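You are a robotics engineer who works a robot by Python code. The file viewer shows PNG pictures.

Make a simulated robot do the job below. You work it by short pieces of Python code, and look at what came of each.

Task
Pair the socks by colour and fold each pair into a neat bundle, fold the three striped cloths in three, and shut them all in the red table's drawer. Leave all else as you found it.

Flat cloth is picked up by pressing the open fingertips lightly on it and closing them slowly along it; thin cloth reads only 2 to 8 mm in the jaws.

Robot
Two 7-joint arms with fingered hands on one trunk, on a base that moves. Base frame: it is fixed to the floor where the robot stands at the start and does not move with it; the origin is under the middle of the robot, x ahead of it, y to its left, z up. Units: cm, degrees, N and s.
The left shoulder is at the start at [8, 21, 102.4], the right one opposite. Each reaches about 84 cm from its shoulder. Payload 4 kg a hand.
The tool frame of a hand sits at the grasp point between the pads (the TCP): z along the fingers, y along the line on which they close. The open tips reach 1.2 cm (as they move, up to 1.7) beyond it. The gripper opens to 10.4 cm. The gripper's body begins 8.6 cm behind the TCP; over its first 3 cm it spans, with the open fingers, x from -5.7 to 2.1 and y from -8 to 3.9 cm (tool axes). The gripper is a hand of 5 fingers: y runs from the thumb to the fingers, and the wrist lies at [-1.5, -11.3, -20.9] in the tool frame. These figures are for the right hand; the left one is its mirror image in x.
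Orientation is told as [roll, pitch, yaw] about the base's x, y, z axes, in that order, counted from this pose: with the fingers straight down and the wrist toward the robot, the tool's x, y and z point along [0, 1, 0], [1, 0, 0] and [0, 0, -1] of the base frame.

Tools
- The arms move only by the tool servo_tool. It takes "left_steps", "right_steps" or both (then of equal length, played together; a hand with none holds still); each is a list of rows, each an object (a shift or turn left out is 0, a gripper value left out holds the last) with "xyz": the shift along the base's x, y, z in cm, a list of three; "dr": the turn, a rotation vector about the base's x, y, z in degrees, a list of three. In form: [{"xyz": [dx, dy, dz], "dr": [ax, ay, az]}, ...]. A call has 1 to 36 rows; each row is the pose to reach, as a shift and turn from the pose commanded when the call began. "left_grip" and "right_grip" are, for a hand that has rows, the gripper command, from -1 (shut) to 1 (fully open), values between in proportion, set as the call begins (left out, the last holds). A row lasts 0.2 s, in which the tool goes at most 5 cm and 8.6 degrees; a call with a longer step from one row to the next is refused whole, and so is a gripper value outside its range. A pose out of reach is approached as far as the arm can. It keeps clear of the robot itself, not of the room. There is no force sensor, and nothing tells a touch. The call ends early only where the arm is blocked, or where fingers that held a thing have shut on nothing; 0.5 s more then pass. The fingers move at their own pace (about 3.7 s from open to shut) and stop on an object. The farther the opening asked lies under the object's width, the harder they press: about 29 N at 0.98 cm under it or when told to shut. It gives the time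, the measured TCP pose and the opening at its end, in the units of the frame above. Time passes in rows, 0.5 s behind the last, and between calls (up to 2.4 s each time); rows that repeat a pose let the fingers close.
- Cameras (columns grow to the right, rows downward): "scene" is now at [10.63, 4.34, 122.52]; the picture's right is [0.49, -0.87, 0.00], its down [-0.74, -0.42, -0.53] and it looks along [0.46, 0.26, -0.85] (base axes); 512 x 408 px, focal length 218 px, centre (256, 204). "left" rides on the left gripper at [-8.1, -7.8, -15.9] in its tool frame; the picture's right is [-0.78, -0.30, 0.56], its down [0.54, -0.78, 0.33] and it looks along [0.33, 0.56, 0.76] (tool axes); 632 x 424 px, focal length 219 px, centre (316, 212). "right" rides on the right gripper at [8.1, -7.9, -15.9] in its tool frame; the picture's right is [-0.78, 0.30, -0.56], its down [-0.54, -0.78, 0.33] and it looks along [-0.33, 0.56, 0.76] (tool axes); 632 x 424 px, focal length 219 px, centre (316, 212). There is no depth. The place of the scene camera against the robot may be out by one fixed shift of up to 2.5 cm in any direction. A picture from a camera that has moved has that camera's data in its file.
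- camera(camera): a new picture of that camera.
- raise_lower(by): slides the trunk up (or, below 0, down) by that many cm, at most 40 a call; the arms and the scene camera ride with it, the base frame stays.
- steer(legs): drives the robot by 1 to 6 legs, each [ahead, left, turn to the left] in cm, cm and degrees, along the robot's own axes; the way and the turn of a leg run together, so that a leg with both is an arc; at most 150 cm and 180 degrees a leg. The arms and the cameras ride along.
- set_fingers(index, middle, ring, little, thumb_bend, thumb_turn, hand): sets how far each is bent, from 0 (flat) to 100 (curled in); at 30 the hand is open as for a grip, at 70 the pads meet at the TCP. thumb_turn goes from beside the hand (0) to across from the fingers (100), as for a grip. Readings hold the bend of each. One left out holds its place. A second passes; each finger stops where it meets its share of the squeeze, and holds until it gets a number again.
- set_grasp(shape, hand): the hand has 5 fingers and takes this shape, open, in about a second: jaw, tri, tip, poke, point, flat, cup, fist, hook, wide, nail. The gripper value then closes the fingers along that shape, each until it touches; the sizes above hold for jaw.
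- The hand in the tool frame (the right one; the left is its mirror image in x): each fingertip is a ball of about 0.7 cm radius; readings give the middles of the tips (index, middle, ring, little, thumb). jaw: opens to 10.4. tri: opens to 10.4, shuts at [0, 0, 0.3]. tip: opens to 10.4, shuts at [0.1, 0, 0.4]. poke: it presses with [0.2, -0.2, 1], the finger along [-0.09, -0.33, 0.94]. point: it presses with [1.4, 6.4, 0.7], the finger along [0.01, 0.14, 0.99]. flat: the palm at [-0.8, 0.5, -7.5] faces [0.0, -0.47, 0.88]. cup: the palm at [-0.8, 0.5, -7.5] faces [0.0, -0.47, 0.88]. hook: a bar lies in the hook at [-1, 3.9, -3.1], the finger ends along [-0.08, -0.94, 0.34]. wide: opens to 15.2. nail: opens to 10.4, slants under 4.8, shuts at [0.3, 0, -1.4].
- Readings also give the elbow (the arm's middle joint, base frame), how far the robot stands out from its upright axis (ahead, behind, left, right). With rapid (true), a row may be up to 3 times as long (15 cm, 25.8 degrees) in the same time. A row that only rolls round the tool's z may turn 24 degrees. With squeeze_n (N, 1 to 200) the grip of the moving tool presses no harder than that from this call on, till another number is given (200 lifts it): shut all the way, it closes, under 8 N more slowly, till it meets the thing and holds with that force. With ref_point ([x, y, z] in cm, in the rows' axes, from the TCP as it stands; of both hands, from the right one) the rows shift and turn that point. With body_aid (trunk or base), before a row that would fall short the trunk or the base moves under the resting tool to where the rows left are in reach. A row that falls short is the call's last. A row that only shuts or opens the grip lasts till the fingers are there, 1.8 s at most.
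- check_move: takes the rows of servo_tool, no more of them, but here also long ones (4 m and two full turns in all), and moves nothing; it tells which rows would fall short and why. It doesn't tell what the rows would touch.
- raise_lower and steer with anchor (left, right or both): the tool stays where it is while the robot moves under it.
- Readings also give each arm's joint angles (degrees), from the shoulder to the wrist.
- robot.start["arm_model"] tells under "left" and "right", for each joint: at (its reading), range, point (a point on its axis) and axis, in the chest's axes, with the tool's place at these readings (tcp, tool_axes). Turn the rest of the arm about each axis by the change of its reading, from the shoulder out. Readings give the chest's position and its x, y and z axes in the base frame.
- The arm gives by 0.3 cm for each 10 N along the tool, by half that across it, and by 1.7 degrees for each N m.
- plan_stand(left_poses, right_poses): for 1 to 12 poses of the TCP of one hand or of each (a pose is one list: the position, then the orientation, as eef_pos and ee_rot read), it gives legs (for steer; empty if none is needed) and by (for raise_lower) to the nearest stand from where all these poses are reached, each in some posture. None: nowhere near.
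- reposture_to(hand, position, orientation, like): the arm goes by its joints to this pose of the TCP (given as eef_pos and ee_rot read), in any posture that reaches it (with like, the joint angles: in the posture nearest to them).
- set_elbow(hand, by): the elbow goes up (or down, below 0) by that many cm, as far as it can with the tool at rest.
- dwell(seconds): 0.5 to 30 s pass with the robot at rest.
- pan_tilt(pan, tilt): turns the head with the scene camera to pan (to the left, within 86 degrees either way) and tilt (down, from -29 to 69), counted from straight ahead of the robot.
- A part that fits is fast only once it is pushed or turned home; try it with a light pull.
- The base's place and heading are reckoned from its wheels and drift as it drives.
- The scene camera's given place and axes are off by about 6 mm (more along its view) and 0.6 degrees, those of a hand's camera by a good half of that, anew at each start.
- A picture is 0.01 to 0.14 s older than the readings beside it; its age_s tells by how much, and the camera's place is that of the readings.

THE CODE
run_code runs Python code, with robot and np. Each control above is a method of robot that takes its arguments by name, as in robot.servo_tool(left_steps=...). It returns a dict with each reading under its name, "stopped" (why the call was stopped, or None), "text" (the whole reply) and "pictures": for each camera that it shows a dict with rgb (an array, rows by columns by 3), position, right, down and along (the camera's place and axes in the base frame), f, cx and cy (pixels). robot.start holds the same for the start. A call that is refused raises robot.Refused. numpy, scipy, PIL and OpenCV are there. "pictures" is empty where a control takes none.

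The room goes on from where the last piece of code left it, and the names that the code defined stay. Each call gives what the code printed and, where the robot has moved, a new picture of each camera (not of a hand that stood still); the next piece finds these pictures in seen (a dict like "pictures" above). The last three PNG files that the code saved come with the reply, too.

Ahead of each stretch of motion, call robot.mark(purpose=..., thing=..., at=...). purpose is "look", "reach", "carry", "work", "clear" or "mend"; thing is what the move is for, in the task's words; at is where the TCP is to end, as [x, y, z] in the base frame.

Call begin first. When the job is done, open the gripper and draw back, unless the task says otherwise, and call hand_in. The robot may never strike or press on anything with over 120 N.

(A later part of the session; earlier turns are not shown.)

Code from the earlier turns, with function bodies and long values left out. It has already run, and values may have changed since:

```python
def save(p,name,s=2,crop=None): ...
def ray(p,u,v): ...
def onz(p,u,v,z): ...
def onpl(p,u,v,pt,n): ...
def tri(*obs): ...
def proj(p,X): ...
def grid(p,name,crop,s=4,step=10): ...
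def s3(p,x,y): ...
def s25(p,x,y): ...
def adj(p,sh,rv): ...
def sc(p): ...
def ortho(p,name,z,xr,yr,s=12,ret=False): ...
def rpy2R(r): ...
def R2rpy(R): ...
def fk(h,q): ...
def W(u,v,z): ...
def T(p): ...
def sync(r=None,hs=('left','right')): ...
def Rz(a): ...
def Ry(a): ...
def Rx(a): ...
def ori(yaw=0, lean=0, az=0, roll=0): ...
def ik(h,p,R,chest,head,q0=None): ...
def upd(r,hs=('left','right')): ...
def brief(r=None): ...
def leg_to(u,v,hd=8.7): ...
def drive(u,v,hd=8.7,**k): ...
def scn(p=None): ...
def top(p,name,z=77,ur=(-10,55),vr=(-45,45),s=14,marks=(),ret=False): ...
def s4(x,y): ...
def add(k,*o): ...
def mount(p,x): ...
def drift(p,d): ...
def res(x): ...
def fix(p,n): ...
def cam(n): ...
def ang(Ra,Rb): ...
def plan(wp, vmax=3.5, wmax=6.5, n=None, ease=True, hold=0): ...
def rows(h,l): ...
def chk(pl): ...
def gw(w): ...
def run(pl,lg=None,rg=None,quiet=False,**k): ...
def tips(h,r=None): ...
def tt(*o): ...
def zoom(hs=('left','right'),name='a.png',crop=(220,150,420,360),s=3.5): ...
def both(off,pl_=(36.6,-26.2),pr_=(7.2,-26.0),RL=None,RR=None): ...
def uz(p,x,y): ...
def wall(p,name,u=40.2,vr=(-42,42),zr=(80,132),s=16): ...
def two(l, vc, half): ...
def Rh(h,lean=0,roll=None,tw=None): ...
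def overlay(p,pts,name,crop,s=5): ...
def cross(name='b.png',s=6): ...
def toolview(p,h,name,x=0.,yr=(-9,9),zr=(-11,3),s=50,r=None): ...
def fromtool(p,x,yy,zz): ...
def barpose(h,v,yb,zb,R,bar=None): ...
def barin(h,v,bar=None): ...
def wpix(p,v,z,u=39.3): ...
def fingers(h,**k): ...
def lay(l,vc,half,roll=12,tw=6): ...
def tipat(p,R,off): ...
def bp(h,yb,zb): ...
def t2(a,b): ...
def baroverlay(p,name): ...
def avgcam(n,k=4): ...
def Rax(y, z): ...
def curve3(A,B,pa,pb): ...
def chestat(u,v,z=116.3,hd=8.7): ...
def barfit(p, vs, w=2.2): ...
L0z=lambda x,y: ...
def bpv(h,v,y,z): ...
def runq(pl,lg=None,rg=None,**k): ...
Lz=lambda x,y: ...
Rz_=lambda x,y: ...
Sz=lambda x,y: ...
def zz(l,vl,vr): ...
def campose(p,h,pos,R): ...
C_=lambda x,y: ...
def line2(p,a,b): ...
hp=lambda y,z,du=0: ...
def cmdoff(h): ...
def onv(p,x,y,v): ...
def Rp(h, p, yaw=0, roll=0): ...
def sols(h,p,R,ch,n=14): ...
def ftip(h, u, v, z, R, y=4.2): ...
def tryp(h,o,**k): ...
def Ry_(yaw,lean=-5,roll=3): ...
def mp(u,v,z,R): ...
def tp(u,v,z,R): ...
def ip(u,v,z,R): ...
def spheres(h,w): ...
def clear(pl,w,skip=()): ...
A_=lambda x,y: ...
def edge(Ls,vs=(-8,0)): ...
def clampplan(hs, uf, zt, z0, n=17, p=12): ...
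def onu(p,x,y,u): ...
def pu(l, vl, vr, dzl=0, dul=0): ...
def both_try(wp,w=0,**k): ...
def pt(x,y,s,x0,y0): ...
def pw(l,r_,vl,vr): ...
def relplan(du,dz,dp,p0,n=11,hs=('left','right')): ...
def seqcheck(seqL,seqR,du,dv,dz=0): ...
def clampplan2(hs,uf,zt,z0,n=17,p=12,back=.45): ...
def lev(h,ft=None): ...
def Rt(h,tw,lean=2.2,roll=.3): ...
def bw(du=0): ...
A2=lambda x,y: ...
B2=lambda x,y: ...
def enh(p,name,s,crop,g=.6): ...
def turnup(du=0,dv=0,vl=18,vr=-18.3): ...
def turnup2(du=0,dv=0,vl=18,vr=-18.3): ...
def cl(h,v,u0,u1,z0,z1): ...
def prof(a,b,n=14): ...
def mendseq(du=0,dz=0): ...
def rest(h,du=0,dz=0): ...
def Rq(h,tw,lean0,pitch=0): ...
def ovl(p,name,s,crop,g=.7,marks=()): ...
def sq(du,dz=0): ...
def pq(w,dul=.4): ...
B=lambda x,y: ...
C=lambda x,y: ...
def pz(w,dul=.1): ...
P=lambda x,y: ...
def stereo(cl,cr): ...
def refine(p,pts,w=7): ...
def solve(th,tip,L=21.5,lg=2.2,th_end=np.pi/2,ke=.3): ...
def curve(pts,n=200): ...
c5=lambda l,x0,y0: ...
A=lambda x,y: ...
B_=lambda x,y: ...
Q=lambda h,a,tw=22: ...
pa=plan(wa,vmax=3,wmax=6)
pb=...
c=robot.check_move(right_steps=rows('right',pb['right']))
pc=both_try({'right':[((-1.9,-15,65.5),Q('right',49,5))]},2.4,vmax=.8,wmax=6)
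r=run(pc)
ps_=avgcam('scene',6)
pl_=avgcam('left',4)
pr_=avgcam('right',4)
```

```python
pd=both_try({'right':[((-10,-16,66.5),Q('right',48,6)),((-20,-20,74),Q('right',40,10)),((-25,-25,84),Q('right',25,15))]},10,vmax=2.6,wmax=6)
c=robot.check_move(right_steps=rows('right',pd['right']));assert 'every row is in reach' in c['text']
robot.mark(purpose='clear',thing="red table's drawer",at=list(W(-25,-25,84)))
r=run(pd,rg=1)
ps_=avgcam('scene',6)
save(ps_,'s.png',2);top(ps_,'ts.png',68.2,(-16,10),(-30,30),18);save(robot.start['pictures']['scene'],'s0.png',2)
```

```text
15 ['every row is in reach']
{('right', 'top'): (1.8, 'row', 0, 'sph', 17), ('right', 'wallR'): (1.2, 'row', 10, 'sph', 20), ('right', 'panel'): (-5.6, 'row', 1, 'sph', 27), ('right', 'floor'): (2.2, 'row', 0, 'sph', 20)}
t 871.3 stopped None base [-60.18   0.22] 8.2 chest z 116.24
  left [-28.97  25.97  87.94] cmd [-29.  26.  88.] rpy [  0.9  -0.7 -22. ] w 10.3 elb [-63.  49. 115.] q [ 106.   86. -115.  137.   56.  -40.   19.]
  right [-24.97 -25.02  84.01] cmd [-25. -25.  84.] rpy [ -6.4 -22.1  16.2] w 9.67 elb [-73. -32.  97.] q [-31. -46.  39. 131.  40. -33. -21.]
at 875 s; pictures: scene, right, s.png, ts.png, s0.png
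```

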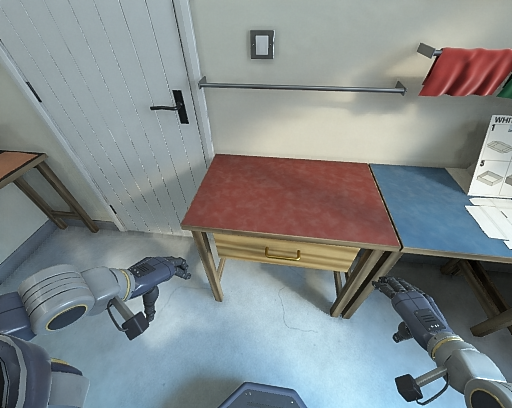

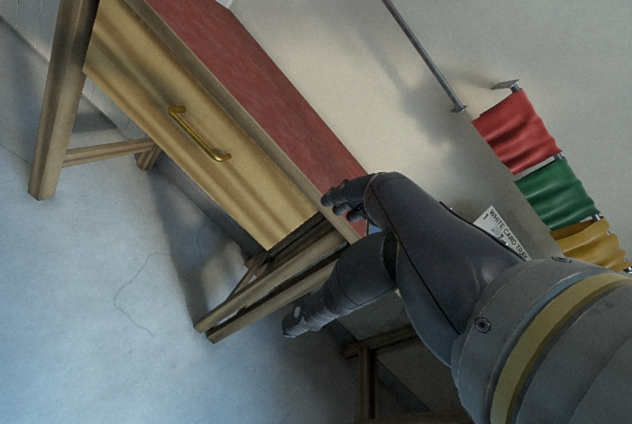

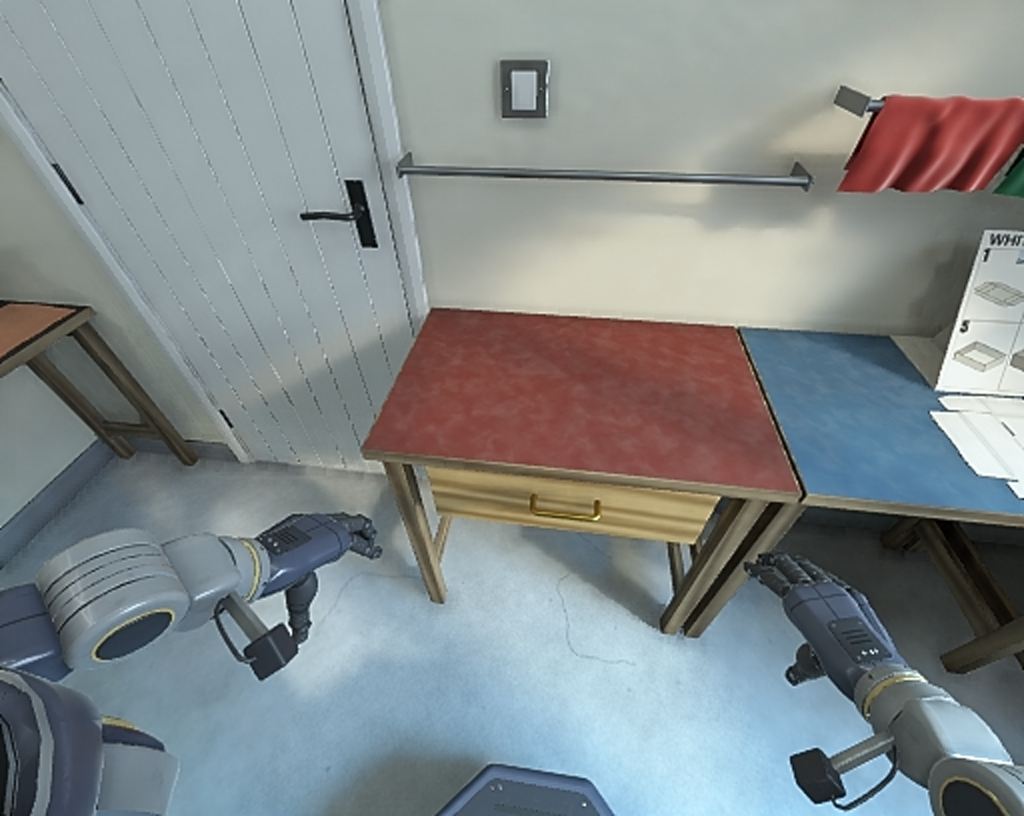

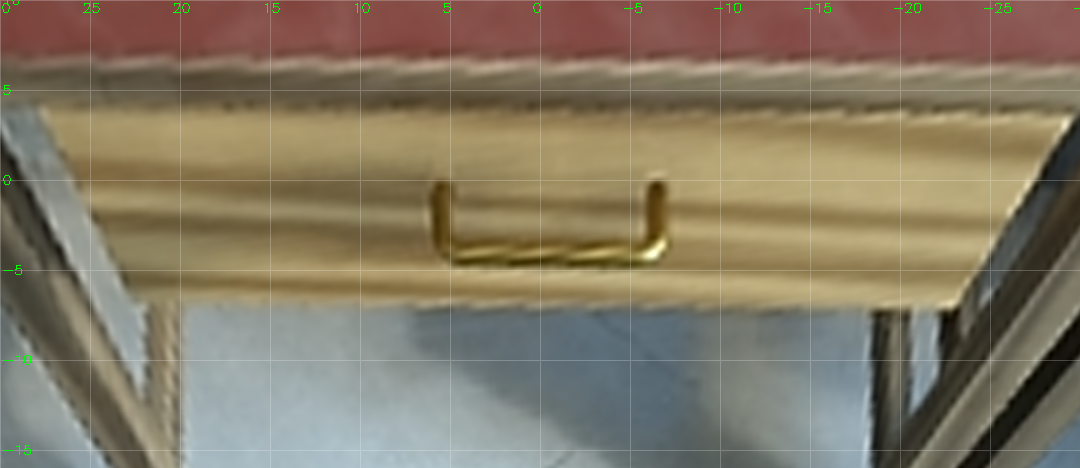

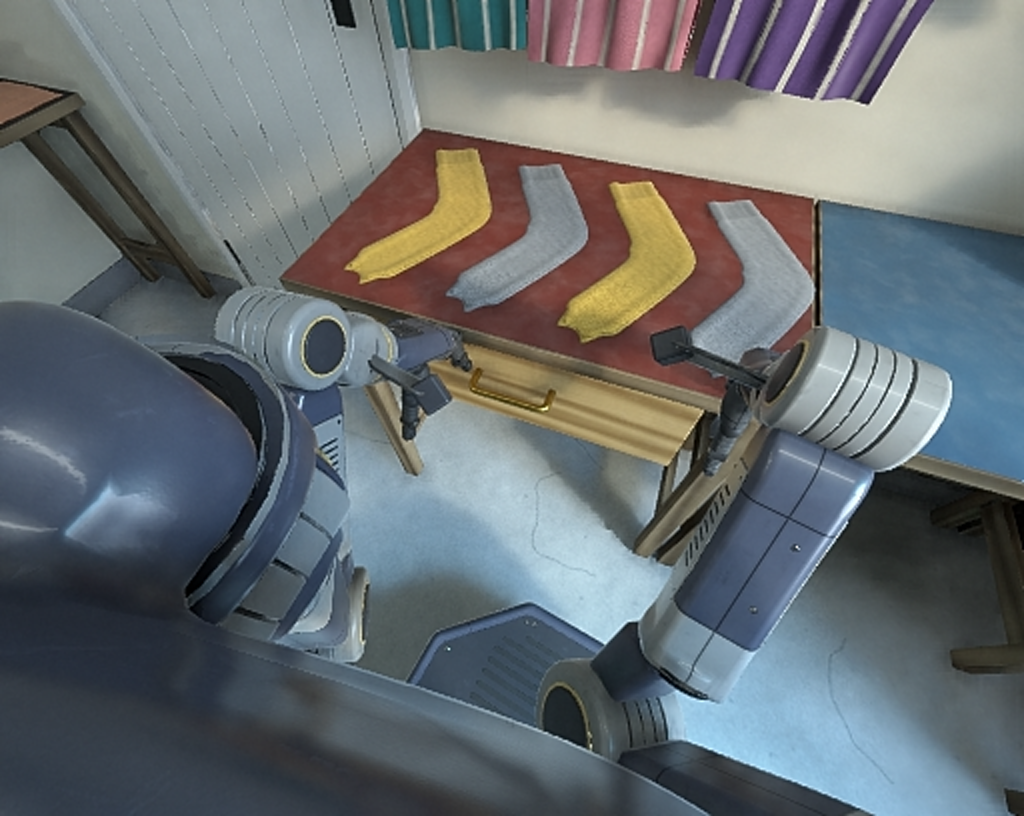

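Request:
hand_in()

```text
Handed in.
```

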